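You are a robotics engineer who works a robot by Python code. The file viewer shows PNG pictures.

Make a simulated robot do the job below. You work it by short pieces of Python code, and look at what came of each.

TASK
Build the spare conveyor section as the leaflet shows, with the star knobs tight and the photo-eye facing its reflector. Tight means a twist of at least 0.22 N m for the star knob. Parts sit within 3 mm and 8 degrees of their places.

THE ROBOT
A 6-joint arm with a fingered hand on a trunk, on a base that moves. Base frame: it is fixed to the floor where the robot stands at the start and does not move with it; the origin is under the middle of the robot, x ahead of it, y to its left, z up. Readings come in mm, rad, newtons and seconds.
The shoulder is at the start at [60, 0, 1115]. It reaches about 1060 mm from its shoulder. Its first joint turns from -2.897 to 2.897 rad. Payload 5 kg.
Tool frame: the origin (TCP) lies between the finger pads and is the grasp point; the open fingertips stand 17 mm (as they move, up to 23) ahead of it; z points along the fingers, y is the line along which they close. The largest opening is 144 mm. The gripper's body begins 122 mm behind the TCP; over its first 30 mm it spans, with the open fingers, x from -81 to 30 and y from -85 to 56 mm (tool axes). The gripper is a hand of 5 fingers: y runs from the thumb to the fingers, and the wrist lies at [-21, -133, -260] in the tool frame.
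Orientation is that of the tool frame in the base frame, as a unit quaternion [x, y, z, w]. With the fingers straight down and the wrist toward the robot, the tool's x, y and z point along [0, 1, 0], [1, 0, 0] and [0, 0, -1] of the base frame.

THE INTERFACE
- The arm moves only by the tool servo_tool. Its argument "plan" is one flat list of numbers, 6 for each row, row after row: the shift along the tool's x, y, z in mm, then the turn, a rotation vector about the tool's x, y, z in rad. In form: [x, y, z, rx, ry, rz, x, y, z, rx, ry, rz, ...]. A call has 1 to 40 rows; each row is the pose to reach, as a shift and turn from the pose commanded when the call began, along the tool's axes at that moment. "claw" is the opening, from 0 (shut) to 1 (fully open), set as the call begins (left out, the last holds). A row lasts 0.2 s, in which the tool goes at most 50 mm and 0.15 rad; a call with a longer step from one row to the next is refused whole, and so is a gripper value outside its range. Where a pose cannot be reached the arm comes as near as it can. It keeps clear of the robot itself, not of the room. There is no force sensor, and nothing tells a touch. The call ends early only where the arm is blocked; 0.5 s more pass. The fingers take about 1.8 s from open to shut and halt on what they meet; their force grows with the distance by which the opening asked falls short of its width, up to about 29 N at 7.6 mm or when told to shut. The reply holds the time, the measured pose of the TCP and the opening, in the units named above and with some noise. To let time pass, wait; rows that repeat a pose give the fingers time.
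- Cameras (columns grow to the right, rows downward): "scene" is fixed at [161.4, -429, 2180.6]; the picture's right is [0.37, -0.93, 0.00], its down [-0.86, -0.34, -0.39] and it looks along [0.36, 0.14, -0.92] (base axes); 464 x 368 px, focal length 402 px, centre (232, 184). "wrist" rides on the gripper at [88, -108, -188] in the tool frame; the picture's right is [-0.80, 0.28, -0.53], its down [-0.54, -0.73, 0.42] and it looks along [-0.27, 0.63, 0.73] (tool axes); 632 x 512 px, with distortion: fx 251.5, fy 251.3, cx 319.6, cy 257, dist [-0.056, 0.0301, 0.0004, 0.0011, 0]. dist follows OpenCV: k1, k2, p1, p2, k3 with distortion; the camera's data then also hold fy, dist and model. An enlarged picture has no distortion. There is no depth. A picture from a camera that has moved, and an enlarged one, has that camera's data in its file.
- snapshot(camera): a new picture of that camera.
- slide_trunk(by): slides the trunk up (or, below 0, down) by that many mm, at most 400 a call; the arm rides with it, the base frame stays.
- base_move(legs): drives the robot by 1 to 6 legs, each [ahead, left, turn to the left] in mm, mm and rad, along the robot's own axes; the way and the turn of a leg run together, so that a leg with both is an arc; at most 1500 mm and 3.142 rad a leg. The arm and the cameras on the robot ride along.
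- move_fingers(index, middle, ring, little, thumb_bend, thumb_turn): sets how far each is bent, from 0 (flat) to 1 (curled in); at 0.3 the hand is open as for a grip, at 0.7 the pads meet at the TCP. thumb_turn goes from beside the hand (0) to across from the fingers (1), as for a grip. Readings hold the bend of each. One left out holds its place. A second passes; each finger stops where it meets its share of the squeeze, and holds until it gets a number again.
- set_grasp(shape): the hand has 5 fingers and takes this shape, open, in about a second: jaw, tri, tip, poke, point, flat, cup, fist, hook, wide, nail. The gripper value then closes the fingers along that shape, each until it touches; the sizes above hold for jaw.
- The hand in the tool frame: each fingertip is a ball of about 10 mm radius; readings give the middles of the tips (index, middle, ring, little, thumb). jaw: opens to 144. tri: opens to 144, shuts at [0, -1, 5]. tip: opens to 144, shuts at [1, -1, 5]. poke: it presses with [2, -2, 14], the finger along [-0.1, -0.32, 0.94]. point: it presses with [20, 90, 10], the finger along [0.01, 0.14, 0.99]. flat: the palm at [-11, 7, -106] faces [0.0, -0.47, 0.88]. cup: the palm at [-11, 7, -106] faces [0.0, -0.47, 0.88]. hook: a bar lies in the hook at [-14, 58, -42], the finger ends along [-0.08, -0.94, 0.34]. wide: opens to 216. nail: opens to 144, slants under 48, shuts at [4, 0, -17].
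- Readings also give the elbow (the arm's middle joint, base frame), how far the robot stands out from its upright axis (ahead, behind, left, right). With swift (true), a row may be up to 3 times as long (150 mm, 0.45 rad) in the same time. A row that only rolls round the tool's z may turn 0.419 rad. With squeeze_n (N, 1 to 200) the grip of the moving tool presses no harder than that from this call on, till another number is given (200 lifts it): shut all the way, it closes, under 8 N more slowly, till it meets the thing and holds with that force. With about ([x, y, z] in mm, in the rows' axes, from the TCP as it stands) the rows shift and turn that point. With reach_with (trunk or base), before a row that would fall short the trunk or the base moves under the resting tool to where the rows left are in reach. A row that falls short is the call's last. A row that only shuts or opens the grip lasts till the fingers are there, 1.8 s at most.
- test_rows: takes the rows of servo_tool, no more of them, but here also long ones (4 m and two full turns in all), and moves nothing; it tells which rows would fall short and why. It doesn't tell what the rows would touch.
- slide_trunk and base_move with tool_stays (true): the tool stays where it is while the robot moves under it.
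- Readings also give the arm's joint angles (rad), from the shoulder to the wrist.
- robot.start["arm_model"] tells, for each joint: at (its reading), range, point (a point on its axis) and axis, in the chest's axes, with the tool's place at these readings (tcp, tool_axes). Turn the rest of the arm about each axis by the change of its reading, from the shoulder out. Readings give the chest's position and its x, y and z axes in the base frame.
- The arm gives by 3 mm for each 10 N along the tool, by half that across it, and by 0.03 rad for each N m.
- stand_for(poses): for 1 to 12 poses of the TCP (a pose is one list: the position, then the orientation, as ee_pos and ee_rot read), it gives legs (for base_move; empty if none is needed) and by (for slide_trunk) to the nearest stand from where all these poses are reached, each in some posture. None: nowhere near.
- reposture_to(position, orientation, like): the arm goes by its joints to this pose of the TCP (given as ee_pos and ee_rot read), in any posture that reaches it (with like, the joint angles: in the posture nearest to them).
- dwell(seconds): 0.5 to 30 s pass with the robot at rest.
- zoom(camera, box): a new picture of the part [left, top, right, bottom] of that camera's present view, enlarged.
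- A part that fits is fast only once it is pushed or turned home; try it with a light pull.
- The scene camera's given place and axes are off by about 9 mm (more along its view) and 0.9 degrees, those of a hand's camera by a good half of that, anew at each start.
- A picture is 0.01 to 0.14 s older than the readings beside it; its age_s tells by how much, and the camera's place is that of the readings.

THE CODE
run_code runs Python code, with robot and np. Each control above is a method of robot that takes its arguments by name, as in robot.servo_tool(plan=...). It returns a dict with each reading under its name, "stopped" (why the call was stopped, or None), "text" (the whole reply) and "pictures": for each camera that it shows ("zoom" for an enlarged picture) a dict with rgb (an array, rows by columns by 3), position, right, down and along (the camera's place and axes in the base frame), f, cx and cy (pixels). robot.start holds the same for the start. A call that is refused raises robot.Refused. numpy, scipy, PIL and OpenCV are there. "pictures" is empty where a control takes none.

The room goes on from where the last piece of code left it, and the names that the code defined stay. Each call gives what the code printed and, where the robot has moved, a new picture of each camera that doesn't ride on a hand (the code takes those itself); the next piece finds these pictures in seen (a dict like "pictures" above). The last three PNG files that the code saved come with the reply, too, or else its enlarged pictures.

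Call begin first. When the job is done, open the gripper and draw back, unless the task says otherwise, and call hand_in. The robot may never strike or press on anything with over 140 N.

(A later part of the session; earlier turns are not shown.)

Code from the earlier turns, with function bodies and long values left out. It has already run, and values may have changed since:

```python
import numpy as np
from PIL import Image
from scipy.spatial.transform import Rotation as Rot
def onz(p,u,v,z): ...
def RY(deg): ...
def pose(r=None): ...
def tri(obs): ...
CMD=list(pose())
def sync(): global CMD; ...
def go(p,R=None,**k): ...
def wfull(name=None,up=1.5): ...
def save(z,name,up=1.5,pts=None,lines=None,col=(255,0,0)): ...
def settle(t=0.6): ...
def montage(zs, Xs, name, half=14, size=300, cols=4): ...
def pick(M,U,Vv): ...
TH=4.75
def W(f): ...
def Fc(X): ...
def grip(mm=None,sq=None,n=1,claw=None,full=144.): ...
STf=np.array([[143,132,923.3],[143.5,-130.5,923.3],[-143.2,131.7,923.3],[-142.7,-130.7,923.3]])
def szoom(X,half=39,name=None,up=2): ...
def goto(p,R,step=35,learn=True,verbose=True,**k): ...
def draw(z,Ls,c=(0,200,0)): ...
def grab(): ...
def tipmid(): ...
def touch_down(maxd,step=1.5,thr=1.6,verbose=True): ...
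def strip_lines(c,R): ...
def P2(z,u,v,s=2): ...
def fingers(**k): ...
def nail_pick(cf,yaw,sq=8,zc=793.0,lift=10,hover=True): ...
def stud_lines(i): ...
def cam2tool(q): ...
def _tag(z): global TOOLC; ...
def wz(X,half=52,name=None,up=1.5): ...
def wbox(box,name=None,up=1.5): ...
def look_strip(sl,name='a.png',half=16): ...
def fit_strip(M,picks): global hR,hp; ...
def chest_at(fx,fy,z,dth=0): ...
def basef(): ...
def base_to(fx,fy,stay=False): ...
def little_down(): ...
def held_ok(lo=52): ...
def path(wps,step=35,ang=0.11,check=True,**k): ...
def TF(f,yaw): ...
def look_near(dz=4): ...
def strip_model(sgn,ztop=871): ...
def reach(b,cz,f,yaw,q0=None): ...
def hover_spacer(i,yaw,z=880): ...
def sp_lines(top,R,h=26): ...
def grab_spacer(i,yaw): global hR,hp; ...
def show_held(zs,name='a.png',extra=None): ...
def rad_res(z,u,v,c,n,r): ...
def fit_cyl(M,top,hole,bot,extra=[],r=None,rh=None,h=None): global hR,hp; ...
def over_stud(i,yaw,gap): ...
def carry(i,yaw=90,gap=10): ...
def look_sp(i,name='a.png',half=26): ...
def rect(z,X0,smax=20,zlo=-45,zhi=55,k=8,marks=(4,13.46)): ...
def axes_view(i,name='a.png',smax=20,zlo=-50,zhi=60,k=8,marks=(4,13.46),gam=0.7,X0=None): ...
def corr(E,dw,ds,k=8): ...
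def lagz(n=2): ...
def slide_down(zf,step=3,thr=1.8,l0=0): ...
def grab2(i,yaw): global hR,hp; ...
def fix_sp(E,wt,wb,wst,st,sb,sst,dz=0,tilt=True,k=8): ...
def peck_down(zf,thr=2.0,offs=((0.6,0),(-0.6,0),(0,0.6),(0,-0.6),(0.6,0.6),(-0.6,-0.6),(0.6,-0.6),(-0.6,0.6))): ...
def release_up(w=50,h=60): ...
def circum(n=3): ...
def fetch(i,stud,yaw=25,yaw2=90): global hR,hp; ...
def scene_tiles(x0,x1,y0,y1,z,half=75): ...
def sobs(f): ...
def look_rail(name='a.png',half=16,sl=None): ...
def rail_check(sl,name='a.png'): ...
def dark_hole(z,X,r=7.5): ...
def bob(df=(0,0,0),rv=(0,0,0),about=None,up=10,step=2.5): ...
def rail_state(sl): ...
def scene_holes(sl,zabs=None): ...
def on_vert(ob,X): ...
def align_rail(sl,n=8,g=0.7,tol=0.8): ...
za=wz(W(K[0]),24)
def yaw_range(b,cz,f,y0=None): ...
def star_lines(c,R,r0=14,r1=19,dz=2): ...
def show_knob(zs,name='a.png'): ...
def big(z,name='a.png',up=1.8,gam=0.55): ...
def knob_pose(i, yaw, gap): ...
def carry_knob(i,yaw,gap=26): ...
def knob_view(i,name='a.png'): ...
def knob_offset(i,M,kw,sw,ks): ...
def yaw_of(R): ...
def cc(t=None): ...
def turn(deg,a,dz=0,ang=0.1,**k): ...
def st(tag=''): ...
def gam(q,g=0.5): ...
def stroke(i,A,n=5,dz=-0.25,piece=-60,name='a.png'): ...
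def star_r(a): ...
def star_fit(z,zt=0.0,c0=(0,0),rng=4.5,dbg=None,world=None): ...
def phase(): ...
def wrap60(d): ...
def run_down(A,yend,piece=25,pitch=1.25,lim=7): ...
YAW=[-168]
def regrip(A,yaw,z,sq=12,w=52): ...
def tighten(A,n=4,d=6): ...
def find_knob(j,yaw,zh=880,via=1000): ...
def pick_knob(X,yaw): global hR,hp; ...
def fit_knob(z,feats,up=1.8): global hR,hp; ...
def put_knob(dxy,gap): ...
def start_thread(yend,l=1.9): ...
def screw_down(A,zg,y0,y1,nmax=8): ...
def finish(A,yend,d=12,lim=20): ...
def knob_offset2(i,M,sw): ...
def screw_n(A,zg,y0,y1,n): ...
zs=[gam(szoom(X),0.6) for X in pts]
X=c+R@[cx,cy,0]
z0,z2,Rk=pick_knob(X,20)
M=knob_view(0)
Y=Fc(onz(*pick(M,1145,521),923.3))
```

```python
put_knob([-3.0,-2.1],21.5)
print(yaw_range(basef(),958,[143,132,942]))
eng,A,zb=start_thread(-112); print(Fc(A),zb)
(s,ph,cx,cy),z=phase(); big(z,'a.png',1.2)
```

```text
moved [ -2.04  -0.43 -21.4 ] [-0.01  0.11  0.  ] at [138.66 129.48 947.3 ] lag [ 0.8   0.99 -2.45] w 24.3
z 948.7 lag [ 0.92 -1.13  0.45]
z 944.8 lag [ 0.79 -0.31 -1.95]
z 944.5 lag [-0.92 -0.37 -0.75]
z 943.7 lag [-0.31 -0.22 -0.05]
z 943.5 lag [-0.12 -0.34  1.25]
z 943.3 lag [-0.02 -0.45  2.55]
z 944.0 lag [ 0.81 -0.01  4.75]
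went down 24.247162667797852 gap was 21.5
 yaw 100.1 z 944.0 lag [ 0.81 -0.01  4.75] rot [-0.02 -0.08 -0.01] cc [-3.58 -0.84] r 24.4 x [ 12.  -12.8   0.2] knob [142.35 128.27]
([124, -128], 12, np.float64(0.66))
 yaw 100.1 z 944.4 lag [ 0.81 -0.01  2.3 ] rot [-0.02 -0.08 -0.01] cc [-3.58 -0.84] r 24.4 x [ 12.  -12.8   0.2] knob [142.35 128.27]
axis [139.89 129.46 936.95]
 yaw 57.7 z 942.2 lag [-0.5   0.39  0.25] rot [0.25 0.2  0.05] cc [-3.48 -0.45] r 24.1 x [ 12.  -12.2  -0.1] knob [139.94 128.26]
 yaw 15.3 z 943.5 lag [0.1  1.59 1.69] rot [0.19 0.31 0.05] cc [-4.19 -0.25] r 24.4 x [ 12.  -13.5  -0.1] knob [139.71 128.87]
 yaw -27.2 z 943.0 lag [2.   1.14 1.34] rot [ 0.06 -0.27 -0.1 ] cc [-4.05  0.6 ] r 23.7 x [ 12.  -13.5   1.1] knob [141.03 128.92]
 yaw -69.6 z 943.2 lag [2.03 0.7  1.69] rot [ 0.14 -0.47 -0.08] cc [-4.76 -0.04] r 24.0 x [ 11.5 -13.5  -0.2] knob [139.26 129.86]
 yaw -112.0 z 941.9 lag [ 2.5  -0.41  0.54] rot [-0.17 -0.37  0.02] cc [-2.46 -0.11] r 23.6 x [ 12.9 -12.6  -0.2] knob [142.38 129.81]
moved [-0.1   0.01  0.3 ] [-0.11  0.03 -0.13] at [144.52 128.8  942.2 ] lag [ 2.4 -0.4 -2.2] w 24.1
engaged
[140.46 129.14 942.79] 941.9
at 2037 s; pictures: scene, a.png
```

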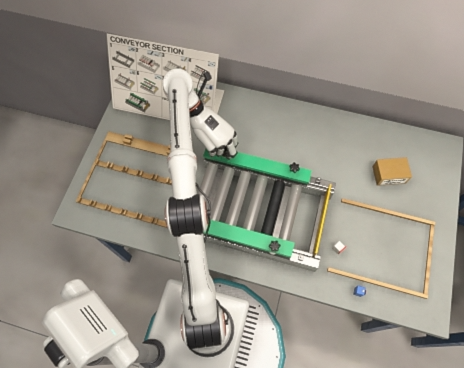

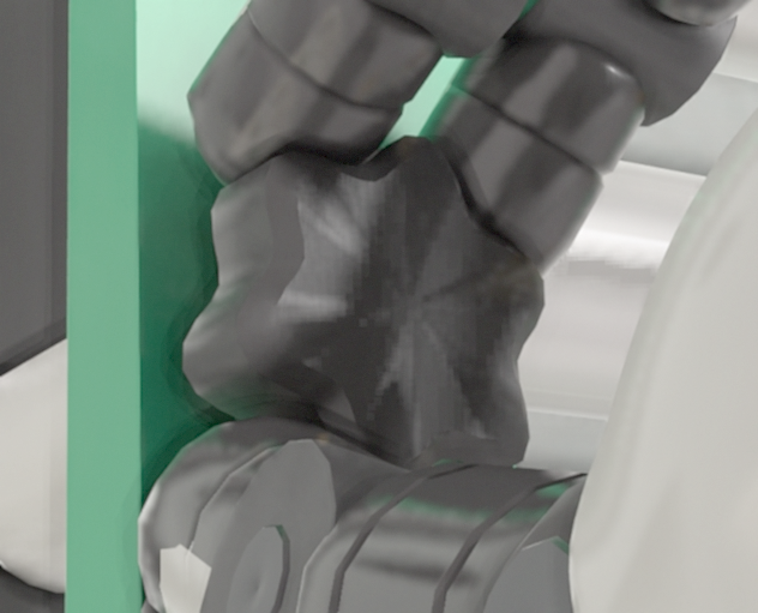

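```python
def screw_n(A,zg,y0,y1,n,zmin=939.7):
    for k in range(n):
        regrip(A,y0,max(zg,zmin)); hit,z=run_down(A,y1,piece=(y0-y1)/round((y0-y1)/44),lim=10); zg-=1.25*(y0-y1)/360
        if hit: break
    big(z,'a.png',1.2); return hit,zg
hit,zg=screw_n(A,zb+0.5,108,-112,5); print(hit,zg)
```

```text
grip w 54.1 tips [[12.1, 36.1, 5.6], [-13.4, 36.1, 4.4], [-35.2, -10.4, -78.5], [-51.5, -11.7, -88.2], [-0.3, -38.6, 4.0]] bend [0.56, 0.56, 0.95, 0.96, 0.55, 1.0]
grip w 27.0 tips [[11.6, 21.4, 6.5], [-13.0, 23.9, 5.2], [-34.5, -9.0, -87.9], [-51.6, -9.2, -95.9], [0.7, -23.2, 3.2]] bend [0.63, 0.63, 0.99, 1.0, 0.63, 1.0]
grip yaw 108.0 z 941.4 lag [ 0.82 -0.86 -1.  ] rot [ 0.21  0.14 -0.15] cc [-1.78  1.46] r 24.8 x [ 12.8 -12.3   0.7] knob [142.84 129.27]
phase -28.0 score 1.16 -0.5 1.5
y64 sl-1 lz0.1 rz-0.18; y20 sl0 lz-0.5 rz-0.25; y-24 sl1 lz-0.1 rz0.19; y-68 sl0 lz0.2 rz-0.04; y-112 sl-1 lz-0.8 rz-0.11; 
 yaw -112.0 z 940.8 lag [ 1.47 -1.39 -0.84] rot [-0.16 -0.2  -0.11] cc [-1.4   1.78] r 24.4 x [ 13.1 -12.9  -0.4] knob [140.34 127.56]
grip w 53.1 tips [[11.6, 35.9, 5.6], [-12.3, 35.0, 5.1], [-35.0, -10.0, -78.3], [-52.5, -10.7, -88.9], [0.1, -36.9, 4.3]] bend [0.55, 0.56, 0.95, 0.97, 0.55, 1.0]
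grip w 23.6 tips [[13.1, 20.7, 6.6], [-12.4, 21.1, 4.8], [-35.1, -9.7, -85.2], [-50.6, -9.2, -92.4], [0.1, -23.2, 3.3]] bend [0.63, 0.65, 0.98, 0.99, 0.62, 1.0]
grip yaw 108.0 z 943.0 lag [0.9  1.34 1.36] rot [ 0.31  0.27 -0.26] cc [-1.31  0.05] r 23.3 x [ 11.8 -13.    0.1] knob [142.91 129.98]
phase 11.0 score 1.00 0.3 1.1
y64 sl-2 lz1.0 rz-0.18; y20 sl0 lz0.4 rz0.16; y-24 sl-2 lz0.4 rz-0.13; y-68 sl-2 lz0.4 rz-0.04; y-112 sl-1 lz0.3 rz-0.13; 
 yaw -112.0 z 941.2 lag [ 1.13 -0.66  0.33] rot [ 0.3   0.28 -0.13] cc [-0.25 -0.58] r 24.0 x [ 12.3 -12.3  -0.3] knob [141.95 130.04]
grip w 51.4 tips [[13.4, 35.9, 5.5], [-13.1, 36.2, 6.7], [-36.1, -10.3, -78.0], [-51.4, -10.9, -90.2], [0.8, -37.5, 4.9]] bend [0.55, 0.55, 0.95, 0.97, 0.56, 1.0]
grip w 23.4 tips [[11.8, 22.4, 6.1], [-12.0, 22.2, 5.0], [-35.2, -8.1, -91.4], [-51.6, -7.8, -98.7], [1.1, -22.4, 3.9]] bend [0.63, 0.63, 1.0, 1.0, 0.64, 1.0]
grip yaw 108.0 z 939.9 lag [-0.19 -0.88 -0.97] rot [ 0.06  0.47 -0.02] cc [-0.98  0.73] r 23.9 x [ 11.4 -13.2   1.1] knob [141.3  128.32]
phase -10.0 score 1.11 -0.5 2.7
y64 sl-3 lz-1.4 rz0.16; y20 sl-3 lz-1.0 rz-0.00; y-24 sl-2 lz0.1 rz0.03; y-68 sl-3 lz-0.6 rz0.07; y-112 sl-5 lz-0.2 rz0.00; 
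 yaw -112.0 z 939.9 lag [ 1.75  0.79 -0.21] rot [-0.03 -0.11  0.  ] cc [-0.53  2.25] r 23.3 x [ 12.8 -12.3   0.1] knob [141.26 128.98]
grip w 52.2 tips [[11.7, 36.0, 6.2], [-11.6, 36.1, 5.7], [-35.6, -10.3, -78.4], [-50.3, -11.0, -87.3], [0.6, -37.3, 3.9]] bend [0.55, 0.56, 0.95, 0.96, 0.55, 1.0]
grip w 27.8 tips [[11.6, 23.7, 6.4], [-12.9, 25.1, 5.3], [-35.3, -8.8, -89.2], [-50.8, -9.7, -96.7], [0.1, -22.0, 4.2]] bend [0.62, 0.62, 1.0, 1.0, 0.63, 1.0]
grip yaw 108.0 z 939.6 lag [ 1.22 -0.89 -0.51] rot [ 0.19  0.37 -0.02] cc [-1.88  2.8 ] r 24.9 x [ 11.6 -12.9   0.1] knob [142.92 130.54]
phase 25.0 score 1.16 -0.5 3.5
y64 sl-3 lz-1.5 rz0.05; y20 sl-7 lz-1.7 rz0.25; y-24 sl-6 lz-1.5 rz-0.13; y-68 sl-5 lz-0.5 rz-0.04; y-112 sl-5 lz-1.2 rz0.11; 
 yaw -112.0 z 938.1 lag [ 1.1   1.45 -1.24] rot [-0.14 -0.08  0.11] cc [-0.15  2.24] r 23.7 x [ 12.7 -13.   -0.9] knob [140.96 129.49]
grip w 53.6 tips [[11.8, 36.1, 4.3], [-12.6, 35.9, 4.6], [-35.0, -10.0, -78.6], [-51.5, -10.9, -89.3], [-0.2, -37.3, 3.6]] bend [0.56, 0.56, 0.95, 0.97, 0.55, 1.0]
grip w 26.5 tips [[12.3, 21.2, 5.8], [-11.9, 21.8, 4.6], [-35.2, -9.8, -80.5], [-51.2, -10.7, -88.2], [0.2, -26.4, 4.5]] bend [0.63, 0.64, 0.95, 0.97, 0.61, 1.0]
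grip yaw 108.0 z 938.5 lag [ 1.14 -0.59 -1.2 ] rot [0.09 0.24 0.09] cc [-0.26 -0.14] r 24.8 x [ 12.3 -12.3   0.5] knob [142.21 127.55]
phase -3.0 score 1.13 -0.1 3.1
y64 sl-1 lz-1.9 rz-0.07; y20 sl-2 lz-1.3 rz0.06; y-24 sl-2 lz-2.1 rz-0.13; y-68 sl-5 lz-2.6 rz0.07; y-112 sl-3 lz-1.7 rz0.11; 
 yaw -112.0 z 937.2 lag [ 0.69  0.08 -1.74] rot [ 0.22 -0.05  0.11] cc [-0.33 -0.85] r 24.4 x [ 11.8 -12.8   0.7] knob [141.53 131.05]
False 938.5805555555554
at 2167 s; pictures: scene, a.png
```

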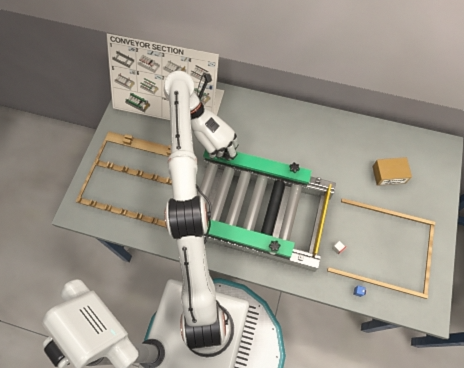

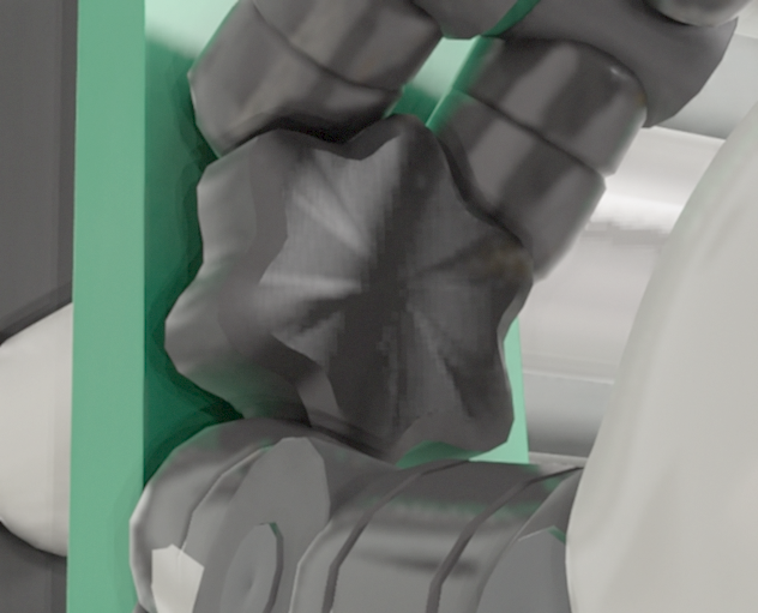

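```python
def finish(A,yend,d=10,base=0.0,goal=0.8):
    (s,prev,cx,cy),z=phase(); slip=0; L=[]
    while YAW[0]-d>=yend:
        turn(-d,A,dz=-1.25*d/360,ang=0.06); YAW[0]-=d; settle(0.5)
        (s,ph,cx,cy),z=phase(); dd=wrap60(ph-prev); slip+=dd; prev=ph; rz=np.degrees(Rot.from_matrix(pose()[1]@CMD[1].T).as_rotvec()[2])-base; L.append((dd,rz))
        lat=np.linalg.norm((pose()[0]-CMD[0])[:2])
        print('y%.0f sl%.0f rz%.2f lat%.1f;'%(YAW[0],slip,rz,lat),end=' ')
        m=np.mean([l[1] for l in L[-3:]]) if len(L)>2 else 0
        if m>goal: print('\nTIGHT %.2f Nm'%(np.radians(m)/0.03)); st(); return 'tight',z
        if lat>4.2: print('\nSIDE PUSH'); st(); return 'side',z
        if slip<-25 and len(L)>2 and sum(l[0] for l in L[-3:])<-2.0*d: print('\nSTALL'); st(); return 'stall',z
    print(); return None,z
A[:2]=W([141.5,129.3,0])[:2]
for k in range(4):
    regrip(A,108,939.7); hit,z=finish(A,-112)
    if hit in('tight','side'): break
grip(54,sq=12,n=2)
big(z,'a.png',1.2)
```

```text
grip w 51.2 tips [[13.3, 35.5, 6.0], [-12.9, 35.7, 6.2], [-34.8, -11.5, -79.8], [-52.2, -10.9, -89.6], [0.4, -37.2, 3.9]] bend [0.55, 0.55, 0.96, 0.97, 0.56, 1.0]
grip w 25.9 tips [[13.3, 23.1, 5.4], [-13.4, 21.9, 5.4], [-34.4, -8.9, -89.5], [-51.2, -8.6, -97.0], [-0.7, -22.3, 2.6]] bend [0.63, 0.64, 1.0, 1.0, 0.63, 1.0]
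grip yaw 108.0 z 937.1 lag [ 0.99  0.29 -2.6 ] rot [ 0.3   0.38 -0.02] cc [0.54 1.98] r 24.3 x [ 12.4 -13.4  -0.7] knob [141.68 130.35]
y98 sl0 rz-0.01 lat1.0; y88 sl-1 rz-0.00 lat1.0; y78 sl0 rz0.14 lat0.7; y68 sl-1 rz0.11 lat0.5; y58 sl-1 rz-0.04 lat0.6; y48 sl-2 rz0.16 lat0.8; y38 sl-2 rz0.22 lat0.8; y28 sl-1 rz0.28 lat0.2; y18 sl-2 rz0.09 lat1.9; y8 sl-4 rz0.16 lat1.8; y-2 sl-4 rz0.17 lat2.1; y-12 sl-5 rz0.19 lat2.1; y-22 sl-5 rz-0.16 lat2.2; y-32 sl-6 rz0.08 lat0.5; y-42 sl-6 rz0.12 lat0.6; y-52 sl-6 rz-0.04 lat1.1; y-62 sl-5 rz0.13 lat1.1; y-72 sl-5 rz0.21 lat1.2; y-82 sl-9 rz0.11 lat0.8; y-92 sl-12 rz-0.00 lat0.7; y-102 sl-13 rz0.25 lat1.0; y-112 sl-14 rz0.45 lat2.1; 
grip w 51.2 tips [[13.1, 36.7, 5.6], [-13.6, 36.0, 6.2], [-34.9, -9.6, -80.1], [-51.9, -11.5, -87.7], [-1.0, -36.8, 4.0]] bend [0.55, 0.55, 0.96, 0.96, 0.56, 1.0]
grip w 23.1 tips [[13.5, 21.4, 5.7], [-12.0, 21.4, 5.9], [-34.7, -9.0, -90.6], [-50.6, -9.3, -97.7], [0.2, -25.3, 4.3]] bend [0.64, 0.64, 1.0, 1.0, 0.63, 1.0]
grip yaw 108.0 z 939.5 lag [ 0.24  0.85 -0.2 ] rot [ 0.23  0.03 -0.15] cc [0.75 0.16] r 24.8 x [ 13.5 -12.    1.3] knob [141.28 129.13]
y98 sl-5 rz0.35 lat1.5; y88 sl-7 rz0.11 lat1.3; y78 sl-10 rz0.37 lat0.8; y68 sl-10 rz0.11 lat0.6; y58 sl-16 rz0.18 lat3.3; y48 sl-17 rz0.63 lat2.7; y38 sl-20 rz0.48 lat2.7; y28 sl-22 rz0.53 lat2.4; y18 sl-24 rz0.66 lat2.5; y8 sl-27 rz0.74 lat4.5; 
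SIDE PUSH
 yaw 8.0 z 939.5 lag [-0.3   4.51  0.15] rot [0.4  0.25 0.74] cc [-2.57 -0.11] r 23.9 x [ 12.9 -12.1  -0.4] knob [140.5  131.11]
grip w 54.5 tips [[13.1, 37.7, 5.5], [-11.7, 37.2, 5.7], [-34.8, -9.5, -79.1], [-51.3, -11.6, -88.2], [-0.1, -38.3, 3.6]] bend [0.55, 0.55, 0.95, 0.96, 0.55, 1.0]
at 2243 s; pictures: scene, a.png
```

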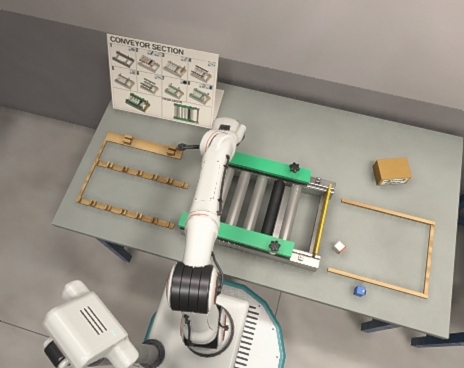

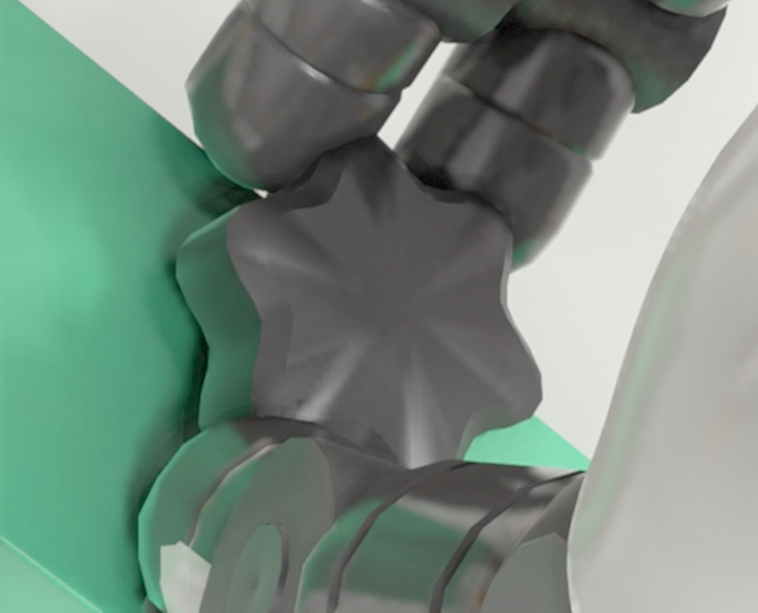

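```python
for k in range(2):
    regrip(A,70-20*k,939.5); hit,z=finish(A,-60,d=8,base=-0.05,goal=0.75)
    if hit=='tight': break
grip(54,sq=12,n=2)
big(z,'a.png',1.2)
```

```text
grip w 51.8 tips [[11.8, 36.3, 4.5], [-13.6, 35.0, 5.1], [-34.8, -9.5, -79.1], [-51.3, -11.6, -88.2], [-0.1, -35.1, 3.2]] bend [0.56, 0.56, 0.95, 0.96, 0.56, 1.0]
grip w 23.9 tips [[13.0, 23.9, 5.4], [-11.4, 22.3, 5.4], [-35.3, -9.9, -87.5], [-51.2, -10.6, -95.5], [0.1, -24.2, 4.2]] bend [0.63, 0.63, 0.99, 1.0, 0.63, 1.0]
grip yaw 70.0 z 937.9 lag [ 1.39  0.8  -1.6 ] rot [0.25 0.06 0.08] cc [2.25 1.  ] r 25.3 x [ 13.  -11.4   0.1] knob [140.77 130.87]
y62 sl-7 rz0.34 lat0.9; y54 sl-15 rz0.45 lat1.7; y46 sl-23 rz0.87 lat2.5; y38 sl-28 rz0.74 lat3.0; 
STALL
 yaw 38.0 z 937.7 lag [ 2.23 -2.07 -1.69] rot [0.01 0.26 0.69] cc [1.43 0.94] r 23.7 x [ 12.2 -13.5  -4.3] knob [142.78 128.32]
grip w 54.4 tips [[11.1, 35.9, 5.4], [-11.5, 35.1, 5.2], [-35.4, -10.0, -80.1], [-52.5, -11.1, -89.3], [-1.2, -37.7, 4.5]] bend [0.56, 0.56, 0.96, 0.97, 0.54, 1.0]
grip w 24.4 tips [[11.8, 20.1, 4.7], [-11.9, 19.4, 5.3], [-36.5, -10.2, -83.8], [-50.9, -11.1, -92.5], [-0.6, -24.6, 3.8]] bend [0.64, 0.65, 0.97, 0.99, 0.62, 1.0]
grip yaw 50.0 z 939.2 lag [ 1.48 -0.66 -0.3 ] rot [ 0.11 -0.04 -0.03] cc [ 1.97 -0.79] r 24.0 x [ 11.7 -12.1  -0.6] knob [140.33 128.54]
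y42 sl-6 rz0.48 lat1.4; y34 sl-13 rz0.73 lat1.6; y26 sl-15 rz0.63 lat1.7; y18 sl-17 rz0.87 lat0.6; y10 sl-19 rz0.74 lat0.4; y2 sl-21 rz0.76 lat0.4; 
TIGHT 0.46 Nm
 yaw 2.0 z 939.8 lag [ 0.22 -0.35  0.47] rot [0.17 0.16 0.71] cc [-0.68 -1.01] r 24.7 x [ 14.  -12.   -4.9] knob [139.75 128.18]
grip w 53.8 tips [[11.8, 36.7, 5.8], [-11.9, 37.3, 5.4], [-34.7, -10.4, -78.0], [-52.1, -11.6, -87.5], [-1.0, -39.1, 4.4]] bend [0.55, 0.55, 0.95, 0.96, 0.55, 1.0]
at 2273 s; pictures: scene, a.png
```

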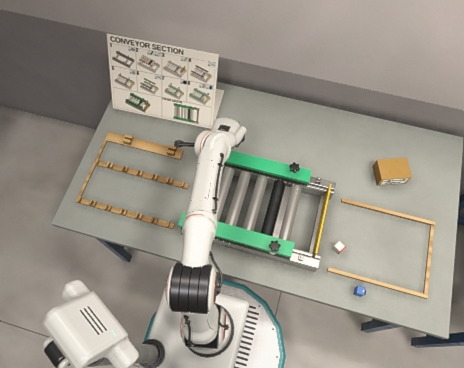

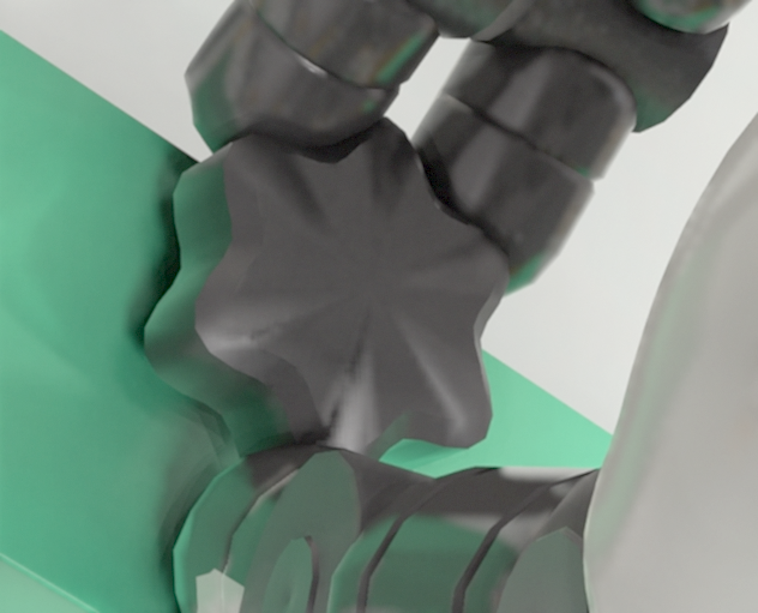

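```python
def goto_knob(i,yaw,off):
    p0=pose()[0]; R=RY(TH+yaw); A=W([STf[i][0]+off[0],STf[i][1]+off[1],935])
    path([(np.r_[p0[:2],995],CMD[1],15),(np.r_[A[:2],995],R)],verbose=False)
    goto(np.r_[A[:2],975]-R[:,1],R,step=15)
    c=np.r_[A[:2],939.0]; z=wz(c,45); s,ph,cx,cy=star_fit(z,0,rng=6,world=(c,R)); X=c+R@[cx,cy,0]; print('score %.2f'%s,ph,Fc(X))
    A=np.r_[X[:2],935]; go(np.r_[A[:2],941.5]-R[:,1],R,step=8,verbose=False); YAW[0]=yaw
    B=[]
    for k in range(4):
        turn(-8,A,ang=0.06); YAW[0]-=8; settle(0.5); B.append(np.degrees(Rot.from_matrix(pose()[1]@CMD[1].T).as_rotvec()[2]))
    print('zero',np.round(B,2)); return A,np.mean(B)
A,b0=goto_knob(1,80,(-1.2,-1.5))
for k in range(3):
    regrip(A,60-20*k,939.7); hit,z=finish(A,-60,d=8,base=b0,goal=0.7)
    if hit=='tight': break
grip(54,sq=12,n=2); big(z,'a.png',1.2)
```

```text
at [ 142.95 -134.08  973.8 ] err [ 0.82 -1.09 -1.2 ] rot [ 0.34 -0.04 -0.14] w 54.2 q [ 0.47  0.56  1.11 -0.05  2.03 -2.53]
score 1.39 1.0 [ 142.51 -130.82  939.  ]
zero [ 0.04  0.05 -0.07  0.05]
grip w 51.9 tips [[11.8, 35.8, 5.9], [-12.3, 35.8, 4.3], [-35.8, -9.9, -77.6], [-51.1, -10.7, -88.1], [0.5, -37.3, 4.2]] bend [0.56, 0.56, 0.95, 0.96, 0.55, 1.0]
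grip w 24.9 tips [[12.6, 21.8, 6.3], [-11.9, 21.7, 5.0], [-35.0, -8.9, -86.9], [-51.3, -11.0, -95.7], [1.0, -24.3, 3.3]] bend [0.63, 0.63, 0.99, 1.0, 0.63, 1.0]
grip yaw 60.0 z 940.2 lag [ 0.71 -0.37  0.5 ] rot [0.07 0.22 0.07] cc [0.43 1.21] r 23.9 x [ 12.6 -11.9   0.4] knob [ 142.95 -130.78]
y52 sl-6 rz0.46 lat1.6; y44 sl-15 rz0.27 lat0.9; y36 sl-22 rz0.46 lat2.4; y28 sl-30 rz0.52 lat2.4; 
STALL
 yaw 28.0 z 937.8 lag [ 0.77 -2.24 -1.79] rot [-0.   -0.    0.53] cc [1.69 1.15] r 23.7 x [ 11.8 -13.2  -3.4] knob [ 142.6  -131.49]
grip w 52.5 tips [[12.1, 35.7, 6.1], [-13.1, 36.6, 5.2], [-35.3, -10.7, -79.7], [-51.2, -12.1, -88.1], [-0.4, -37.3, 4.0]] bend [0.55, 0.56, 0.95, 0.96, 0.55, 1.0]
grip w 20.9 tips [[12.8, 20.8, 6.1], [-12.1, 20.5, 5.6], [-35.2, -9.3, -87.8], [-50.5, -10.6, -95.8], [-0.2, -23.4, 4.2]] bend [0.63, 0.65, 0.99, 1.0, 0.63, 1.0]
grip yaw 40.0 z 937.6 lag [ 2.26  0.41 -2.1 ] rot [-0.1   0.31 -0.18] cc [0.58 0.37] r 23.8 x [ 13.1 -12.1  -0.2] knob [ 143.92 -130.37]
y32 sl-8 rz0.41 lat0.5; y24 sl-18 rz0.56 lat1.8; y16 sl-24 rz0.84 lat2.0; y8 sl-30 rz1.04 lat1.6; 
TIGHT 0.47 Nm
 yaw 8.0 z 939.9 lag [ 0.57 -1.44  0.31] rot [0.24 0.09 1.06] cc [-1.02 -0.34] r 24.3 x [ 12.8 -13.6  -6.8] knob [ 141.91 -133.46]
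grip w 55.3 tips [[12.3, 37.2, 4.7], [-11.6, 36.7, 5.5], [-36.5, -10.1, -79.4], [-52.1, -11.1, -88.0], [0.6, -39.1, 4.7]] bend [0.55, 0.55, 0.95, 0.96, 0.54, 1.0]
at 2314 s; pictures: scene, a.png
```

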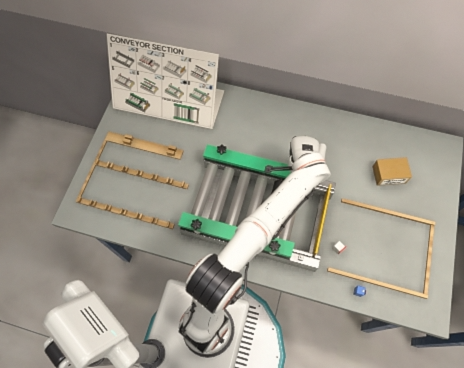

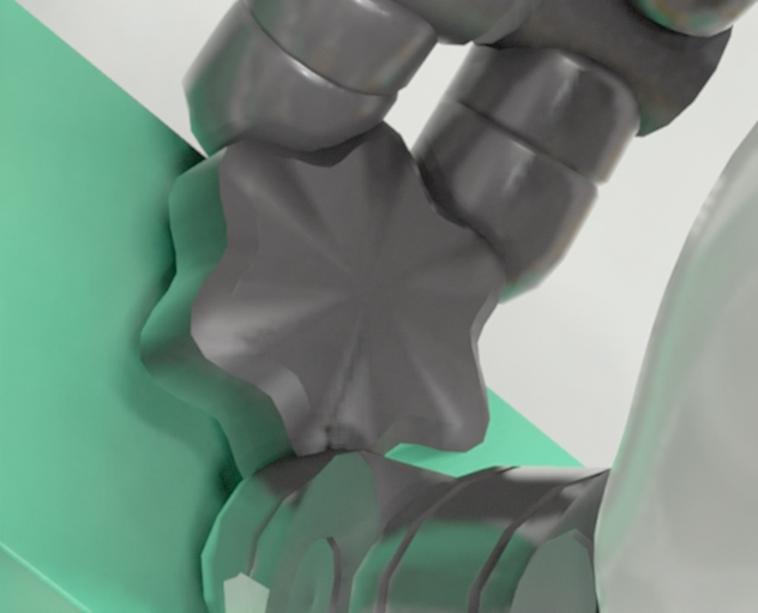

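```python
go(CMD[0]+[0,0,65],CMD[1],step=15,verbose=False)
go(W([60,40,1020]),RY(TH+10),verbose=False)
base_to(-560,-380); base_to(-497,-400); sync()
A,b0=goto_knob(3,90,(1.0,-0.5))
for k in range(3):
    regrip(A,70-20*k,939.7); hit,z=finish(A,-60,d=8,base=b0,goal=0.7)
    if hit=='tight': break
grip(54,sq=12,n=2); big(z,'a.png',1.2)
```

```text
[94.5, -691.9, 0.101] None
t 2319.6 p [ 640.4 -614.5 1020.7] yaw 14.6 err [0. 0. 0.] [0. 0. 0.] w 55.8 q [ 0.05 -0.24  1.98 -0.06  0.91 -0.53] chest z 957.7 
base [-559.77 -373.21]
[155.5, -717.2, 0.104] None
t 2320.9 p [ 705.5 -636.5 1021.2] yaw 14.6 err [0. 0. 0.] [0. 0. 0.] w 55.8 q [ 0.05 -0.24  1.98 -0.06  0.91 -0.53] chest z 957.2 
base [-501.07 -403.47]
at [-140.64 -134.29  975.3 ] err [ 0.96 -1.19  0.3 ] rot [ 0.1  -0.35 -0.05] w 55.8 q [-0.38 -0.28  2.13  0.3   1.31 -1.78]
score 1.31 -18.0 [-142.  -131.7  939. ]
zero [ 0.04 -0.    0.02  0.07]
grip w 51.3 tips [[11.6, 35.1, 5.2], [-12.9, 34.8, 4.8], [-36.6, -9.9, -80.1], [-50.6, -11.6, -88.2], [-0.5, -33.8, 3.7]] bend [0.56, 0.57, 0.96, 0.97, 0.56, 1.0]
grip w 28.2 tips [[12.5, 23.6, 5.2], [-11.9, 23.7, 4.7], [-35.1, -8.5, -88.3], [-51.7, -8.3, -95.7], [-0.2, -22.0, 4.1]] bend [0.63, 0.63, 0.99, 1.0, 0.63, 1.0]
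grip yaw 70.0 z 937.9 lag [ 0.44 -1.15 -1.8 ] rot [ 0.02  0.11 -0.15] cc [0.21 2.45] r 24.5 x [ 12.5 -11.9  -0.2] knob [-141.26 -131.41]
y62 sl-7 rz0.15 lat1.4; y54 sl-16 rz0.11 lat0.7; y46 sl-23 rz0.57 lat0.8; y38 sl-30 rz0.70 lat0.5; 
STALL
 yaw 38.0 z 938.4 lag [-0.42 -0.26 -1.19] rot [ 0.   -0.    0.73] cc [-0.32  1.01] r 24.0 x [ 12.7 -12.7  -7.2] knob [-142.22 -132.19]
grip w 52.8 tips [[13.2, 35.2, 5.3], [-13.0, 35.6, 5.8], [-35.3, -10.5, -78.9], [-50.5, -10.9, -88.8], [-1.2, -37.3, 3.8]] bend [0.56, 0.56, 0.95, 0.97, 0.55, 1.0]
grip w 26.3 tips [[11.9, 22.1, 5.8], [-12.2, 21.6, 4.7], [-34.6, -10.0, -80.2], [-51.1, -11.0, -89.0], [-0.1, -25.5, 4.6]] bend [0.63, 0.64, 0.96, 0.97, 0.62, 1.0]
grip yaw 50.0 z 938.6 lag [-0.32 -1.94 -1.1 ] rot [ 0.3   0.12 -0.13] cc [-0.8   0.16] r 24.3 x [ 12.  -12.2   0.4] knob [-142.25 -134.8 ]
y42 sl-8 rz0.15 lat1.3; y34 sl-14 rz0.39 lat1.4; y26 sl-22 rz0.55 lat1.9; y18 sl-31 rz0.63 lat2.7; 
STALL
 yaw 18.0 z 939.5 lag [-0.18  2.74 -0.09] rot [ 0.34 -0.12  0.66] cc [-3.11  0.49] r 23.9 x [ 12.9 -12.6  -1.1] knob [-141.67 -132.06]
grip w 53.0 tips [[12.4, 35.9, 4.1], [-11.1, 36.4, 6.1], [-34.3, -10.2, -79.8], [-51.1, -12.2, -87.8], [0.6, -37.1, 4.5]] bend [0.56, 0.55, 0.96, 0.96, 0.55, 1.0]
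grip w 26.7 tips [[11.7, 21.7, 5.3], [-13.1, 21.6, 4.2], [-35.5, -9.8, -85.5], [-50.8, -10.7, -93.8], [0.2, -24.5, 4.1]] bend [0.63, 0.63, 0.98, 0.99, 0.62, 1.0]
grip yaw 30.0 z 938.6 lag [ 1.26 -0.41 -1.1 ] rot [ 0.19 -0.12  0.07] cc [-0.61  0.23] r 24.7 x [ 11.7 -13.1   0.2] knob [-141.1  -133.02]
y22 sl-9 rz0.38 lat1.2; y14 sl-16 rz0.59 lat1.3; y6 sl-23 rz0.25 lat2.1; y-2 sl-31 rz0.46 lat1.0; 
STALL
 yaw -2.0 z 937.6 lag [ 0.08 -1.04 -1.99] rot [-0.26 -0.23  0.49] cc [1.92 0.09] r 23.5 x [ 11.7 -11.4  -2.7] knob [-142.78 -130.79]
grip w 55.4 tips [[12.3, 36.6, 5.1], [-12.3, 37.1, 5.0], [-34.7, -9.6, -78.2], [-51.4, -12.6, -89.3], [-1.0, -37.7, 3.3]] bend [0.55, 0.55, 0.95, 0.97, 0.54, 1.0]
at 2372 s; pictures: scene, a.png
```

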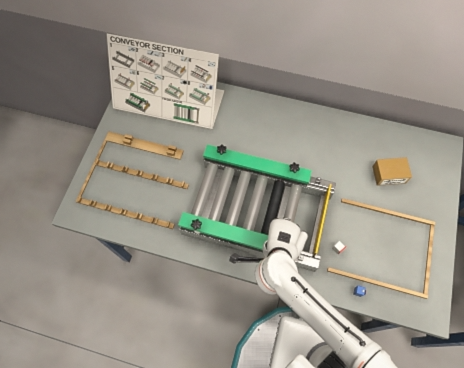

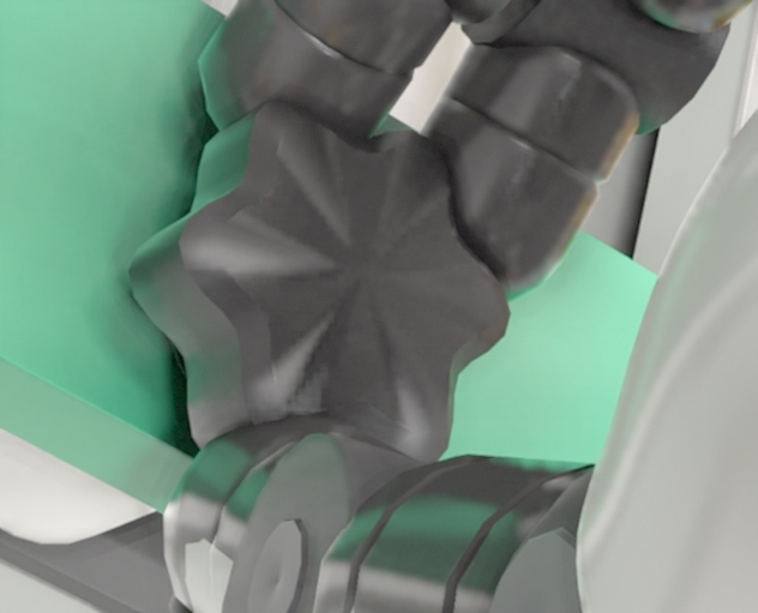

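```python
go(CMD[0]+[0,0,60],CMD[1],step=15,verbose=False)
goto(W([-20,-400,980]),RY(TH+75))
PTS=[W([-143,-223,885]),W([143,-223,885]),W([-180,-437,825]),W([-55,-355,820])]
za=[wz(X,36) for X in PTS]; zs=[szoom(X,20) for X in PTS]
M=montage([gam(q,0.7) for q in za+zs],PTS+PTS,'a.png',half=32,size=400)
z=wfull('b.png')
```

```text
t: 2374.6
ee_pos: [526.7, -480.4, 993.8]
ee_rot: [0.567, 0.824, 0.0, -0.002]
width: 55.4
shape: tri
bend: [0.55, 0.55, 0.95, 0.96, 0.54, 1.0]
fingertips: [[12.3, 36.6, 5.1], [-12.3, 37.1, 5.0], [-34.7, -9.6, -78.2], [-50.3, -12.3, -88.5], [-0.3, -37.8, 3.7]]
joint angles: [-0.599, -0.579, 0.0, 2.295, -0.52, 0.963, 0.197]
elbow: [94.1, -811.4, 1275.3]
out of reach, approached as far as the arm can: row 4 (row 4: the arm would meet the robot's body; short by 20.0 mm and 0.087 rad)
joints allow a turn about the tool's z of: [3.665, 0.0]
trunk travel left (down, up): [-367.0, 223.0]
robot x, y, heading: [155.6, -717.3, 0.104]
stands out: [482.0, 319.0, 319.0, 319.0]
chest position: [157.4, -714.9, 957.6]
chest axes: [[0.9951, 0.0988, 0.0001], [-0.0988, 0.9951, -0.0006], [-0.0001, 0.0006, 1.0]]
Traceback (most recent call last):
  File "code251", line 2, in <module>
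    goto(W([-20,-400,980]),RY(TH+75))
    ~~~~^^^^^^^^^^^^^^^^^^^^^^^^^^^^^
  File "code43", line 9, in goto
    go(np.array(p,float),R,step=step,verbose=False,**k); settle(0.5)
    ~~^^^^^^^^^^^^^^^^^^^^^^^^^^^^^^^^^^^^^^^^^^^^^^^^^
  File "code8", line 47, in go
    return path([(p,R)],**k)
  File "code110", line 10, in path
    print(r['text']); sync(); raise Stop('fell short')
                              ^^^^^^^^^^^^^^^^^^^^^^^^
Stop: fell short
at 2375 s; pictures: scene
```

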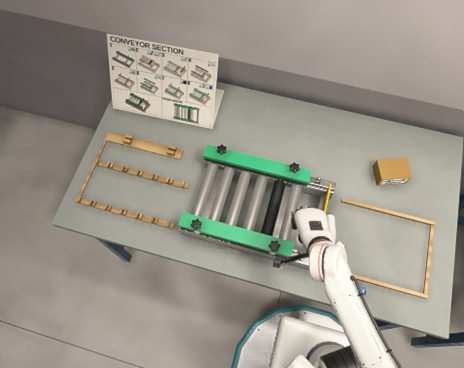

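```python
go(W([20,-200,1000]),CMD[1],verbose=False)
go(W([50,-300,1000]),RY(TH+60),verbose=False)
goto(W([20,-400,960]),RY(TH+80))
PTS=[W([-143,-223,885]),W([143,-223,885]),W([-180,-437,825]),W([-55,-355,820])]
za=[wz(X,36) for X in PTS]; zs=[szoom(X,20) for X in PTS]
M=montage([gam(q,0.7) for q in za+zs],PTS+PTS,'a.png',half=32,size=400)
z=wfull('b.png')
```

```text
at [  18.49 -398.98  960.5 ] err [-1.51  1.02  0.5 ] rot [-0.36 -0.07  0.09] w 55.4 q [ 0.3   0.09  1.79  0.14  1.67 -2.34]
at 2380 s; pictures: scene, a.png, b.png
```

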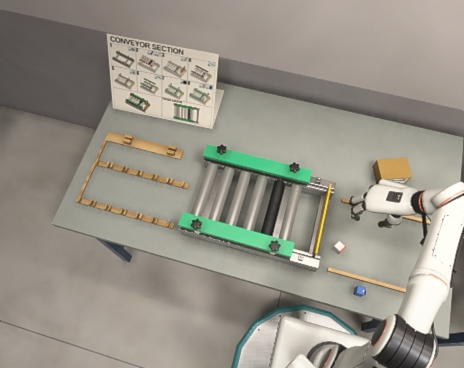

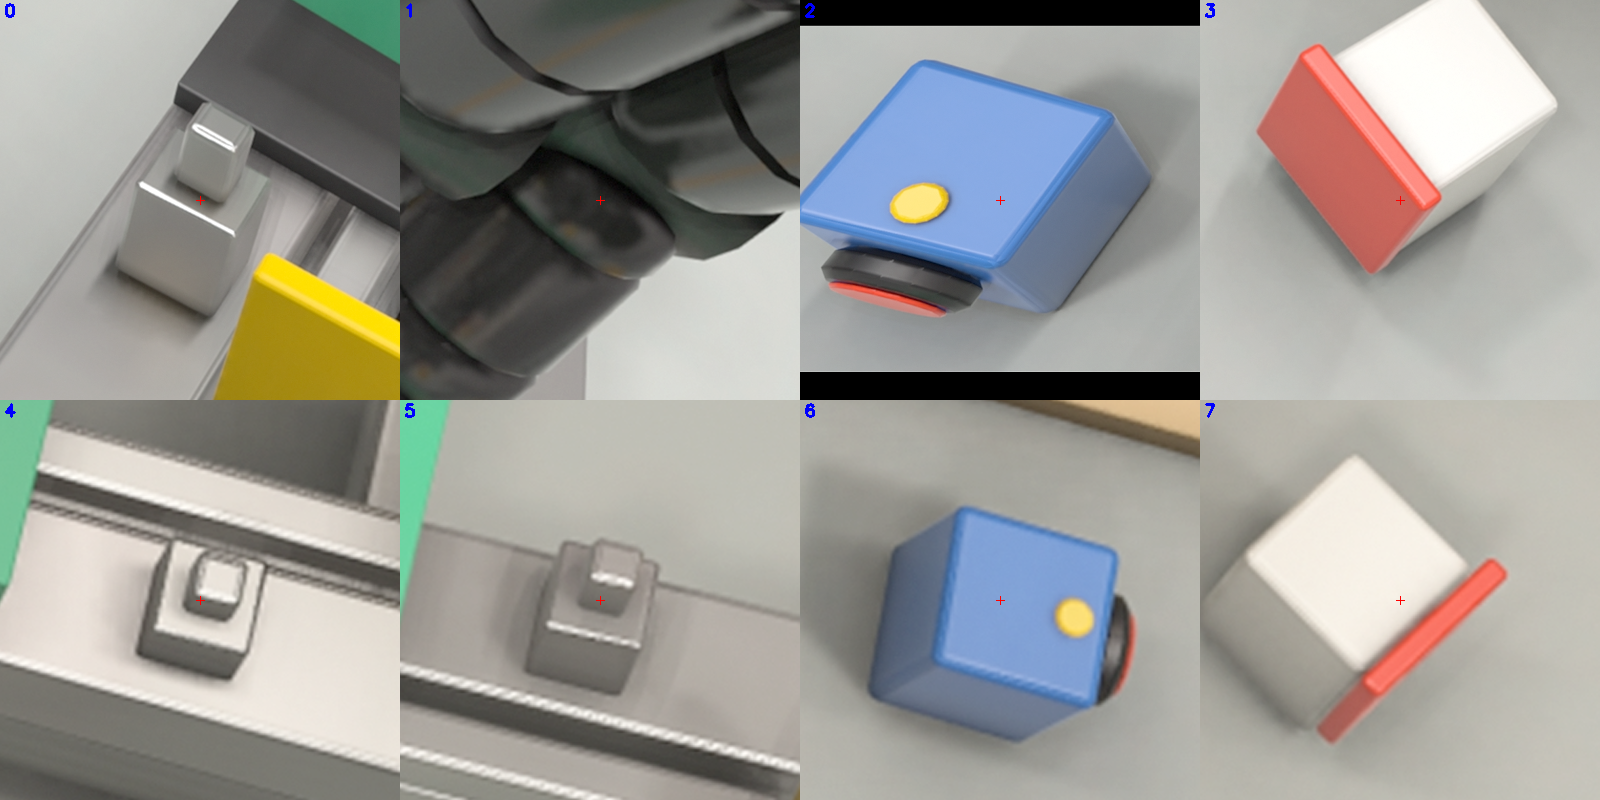

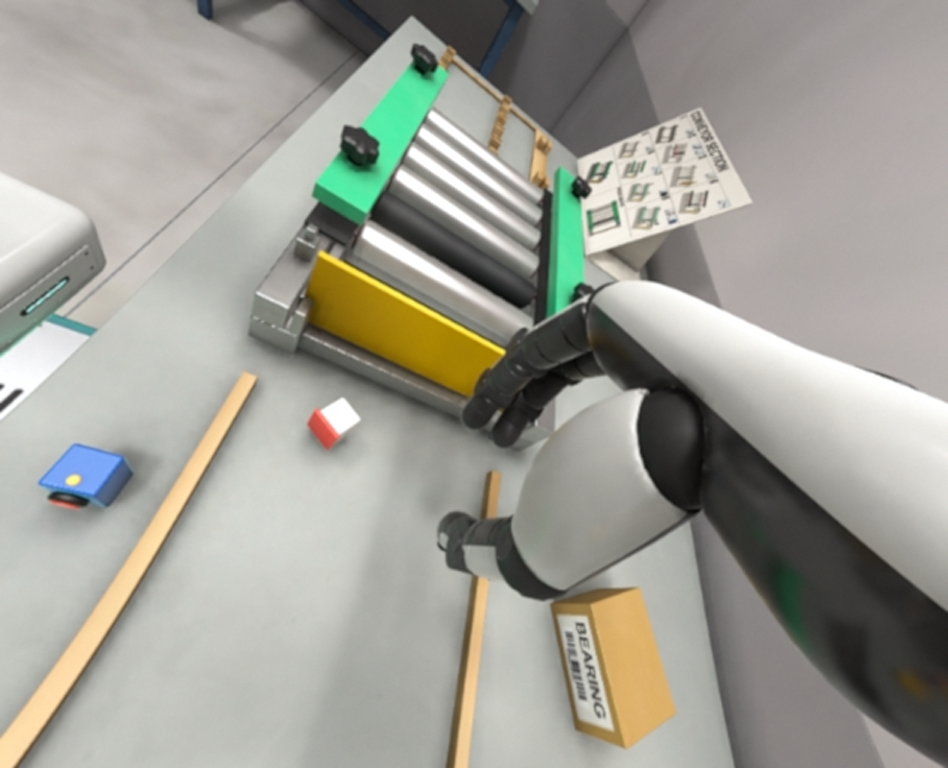

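```python
def T2(a,b,n=''):
    X,r=tri([pick(M,*a),pick(M,*b)]); print(n,Fc(X),'res %.1f'%r[0]); return X
pn=T2((223,123),(220,575),'near peg top')
T2((139,184),(249,647),'blk top --');T2((236,235),(267,565),'blk top +-');T2((117,268),(233,680),'blk bot --')
for uv in ((921,60),(932,662)),((1114,112),(961,507)),((1003,266),(1118,552)),((797,213),(1094,705)): T2(*uv,'eye top')
T2((1151,180),(893,550),'eye bot ++'); T2((919,203),(1074,617),'led')
T2((1557,104),(1354,455),'refl far');T2((1337,55),(1362,670),'refl near');T2((1435,200),(1498,566),'plate a');T2((1312,50),(1372,688),'plate b');T2((1257,132),(1325,738),'plate b bottom')
for uv in ((617,560),(547,621),(640,645),(527,668),(622,695)): print(uv,[Fc(onz(*pick(M,*uv),zz)) for zz in (867,887,897)])
```

```text
near peg top [-142.72 -223.85  902.8 ] res 0.1
blk top -- [-149.77 -231.81  890.61] res 0.1
blk top +- [-135.5  -231.52  890.39] res 0.5
blk bot -- [-150.37 -231.94  871.14] res 0.4
eye top [-195.47 -424.02  841.26] res 0.9
eye top [-170.63 -424.06  842.7 ] res 0.9
eye top [-170.48 -448.91  841.9 ] res 1.1
eye top [-170.99 -438.12 1124.32] res 96.5
eye bot ++ [-170.86 -424.55  799.24] res 0.7
led [-183.06 -443.54  844.2 ] res 0.9
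refl far [ -40.78 -340.13  842.42] res 0.0
refl near [ -74.53 -347.08  844.51] res 0.7
plate a [ -53.57 -364.09  847.46] res 0.3
plate b [ -77.89 -348.76  846.95] res 0.5
plate b bottom [ -78.22 -349.2   811.89] res 0.2
(617, 560) [array([ 159.26, -225.72,  867.  ]), array([ 149.63, -224.17,  887.  ]), array([ 144.82, -223.39,  897.  ])]
(547, 621) [array([ 145.58, -217.04,  867.  ]), array([ 136.16, -215.62,  887.  ]), array([ 131.44, -214.91,  897.  ])]
(640, 645) [array([ 145.5 , -232.31,  867.  ]), array([ 136.08, -230.66,  887.  ]), array([ 131.36, -229.84,  897.  ])]
(527, 668) [array([ 136.57, -215.64,  867.  ]), array([ 127.28, -214.24,  887.  ]), array([ 122.64, -213.54,  897.  ])]
(622, 695) [array([ 136.07, -231.29,  867.  ]), array([ 126.79, -229.66,  887.  ]), array([ 122.16, -228.84,  897.  ])]
at 2380 s; pictures: none, as the robot has not moved
```

```python
PEG=[np.array([-142.8,-223.9,899.5]),np.array([143.7,-223.2,899.5])]
cs=np.array([Fc(onz(*pick(M,*uv),841.5)) for uv in ((1354,455),(1246,556),(1362,670),(1468,568))]); print(cs,cs.mean(0),[np.linalg.norm(cs[i]-cs[i-1]) for i in range(4)],np.degrees(np.arctan2(*(cs[2]+cs[3]-cs[0]-cs[1])[[1,0]])))
RF=cs.mean(0)
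go(W([60,-400,1000]),RY(TH+40),verbose=False)
base_to(-610,-400); sync()
yR=-32.2
for z_ in (838,900,980): print(reach(basef(),958,[RF[0],RF[1],z_],yR))
grip(42,sq=12,n=2)
path([(W([-30,-380,1000]),RY(TH)),(W([RF[0],RF[1],985]),RY(TH+yR))],verbose=False)
goto(W([RF[0],RF[1],895]),RY(TH+yR),step=15)
def box_lines(c,R,hw=12.5,h=41.5):
    q=[(1,1),(1,-1),(-1,-1),(-1,1),(1,1)]
    return [[c+R@[a*hw,b*hw,zz] for a,b in q] for zz in (0,h)]+[[c+R@[a*hw,b*hw,zz] for zz in (0,h)] for a,b in q[:4]]
zr=wz(W(RF-[0,0,15]),42); save(draw(zr,box_lines(W(RF),RY(TH+yR)),(0,0,255)),'a.png',1.8)
z=wfull('b.png')
```

```text
[[ -40.51 -340.28  841.5 ]
 [ -61.33 -327.    841.5 ]
 [ -74.33 -347.81  841.5 ]
 [ -53.61 -360.79  841.5 ]] [ -57.45 -343.97  841.5 ] [np.float64(24.33408947129685), np.float64(24.700862175246268), np.float64(24.54654143821022), np.float64(24.448827133252884)] -122.28118969249206
[51.5, -719.5, 0.1] None
t 2383.7 p [ 606.4 -670.7 1001.9] yaw 45.2 err [0. 0. 0.] [0. 0. 0.] w 55.4 q [ 0.26 -0.08  1.87  0.28  1.2  -1.51] chest z 957.5 
base [-604.9  -397.15]
[-0.26 -0.04  2.25 -1.04  0.75  1.27]
[-0.26 -0.13  2.17 -0.94  0.89  1.05]
[-0.26 -0.19  2.03 -0.89  1.08  0.82]
grip w 42.2 tips [[12.0, 31.6, 5.0], [-11.9, 30.9, 6.4], [-34.7, -9.6, -78.2], [-50.3, -12.3, -88.5], [-0.2, -31.6, 4.0]] bend [0.58, 0.58, 0.95, 0.96, 0.58, 1.0]
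at [ -57.59 -343.59  894.  ] err [-0.14  0.38 -1.  ] rot [-0.1  -0.05  0.12] w 42.6 q [-0.27 -0.11  2.17 -0.95  0.88  1.06]
at 2391 s; pictures: scene, a.png, b.png
```

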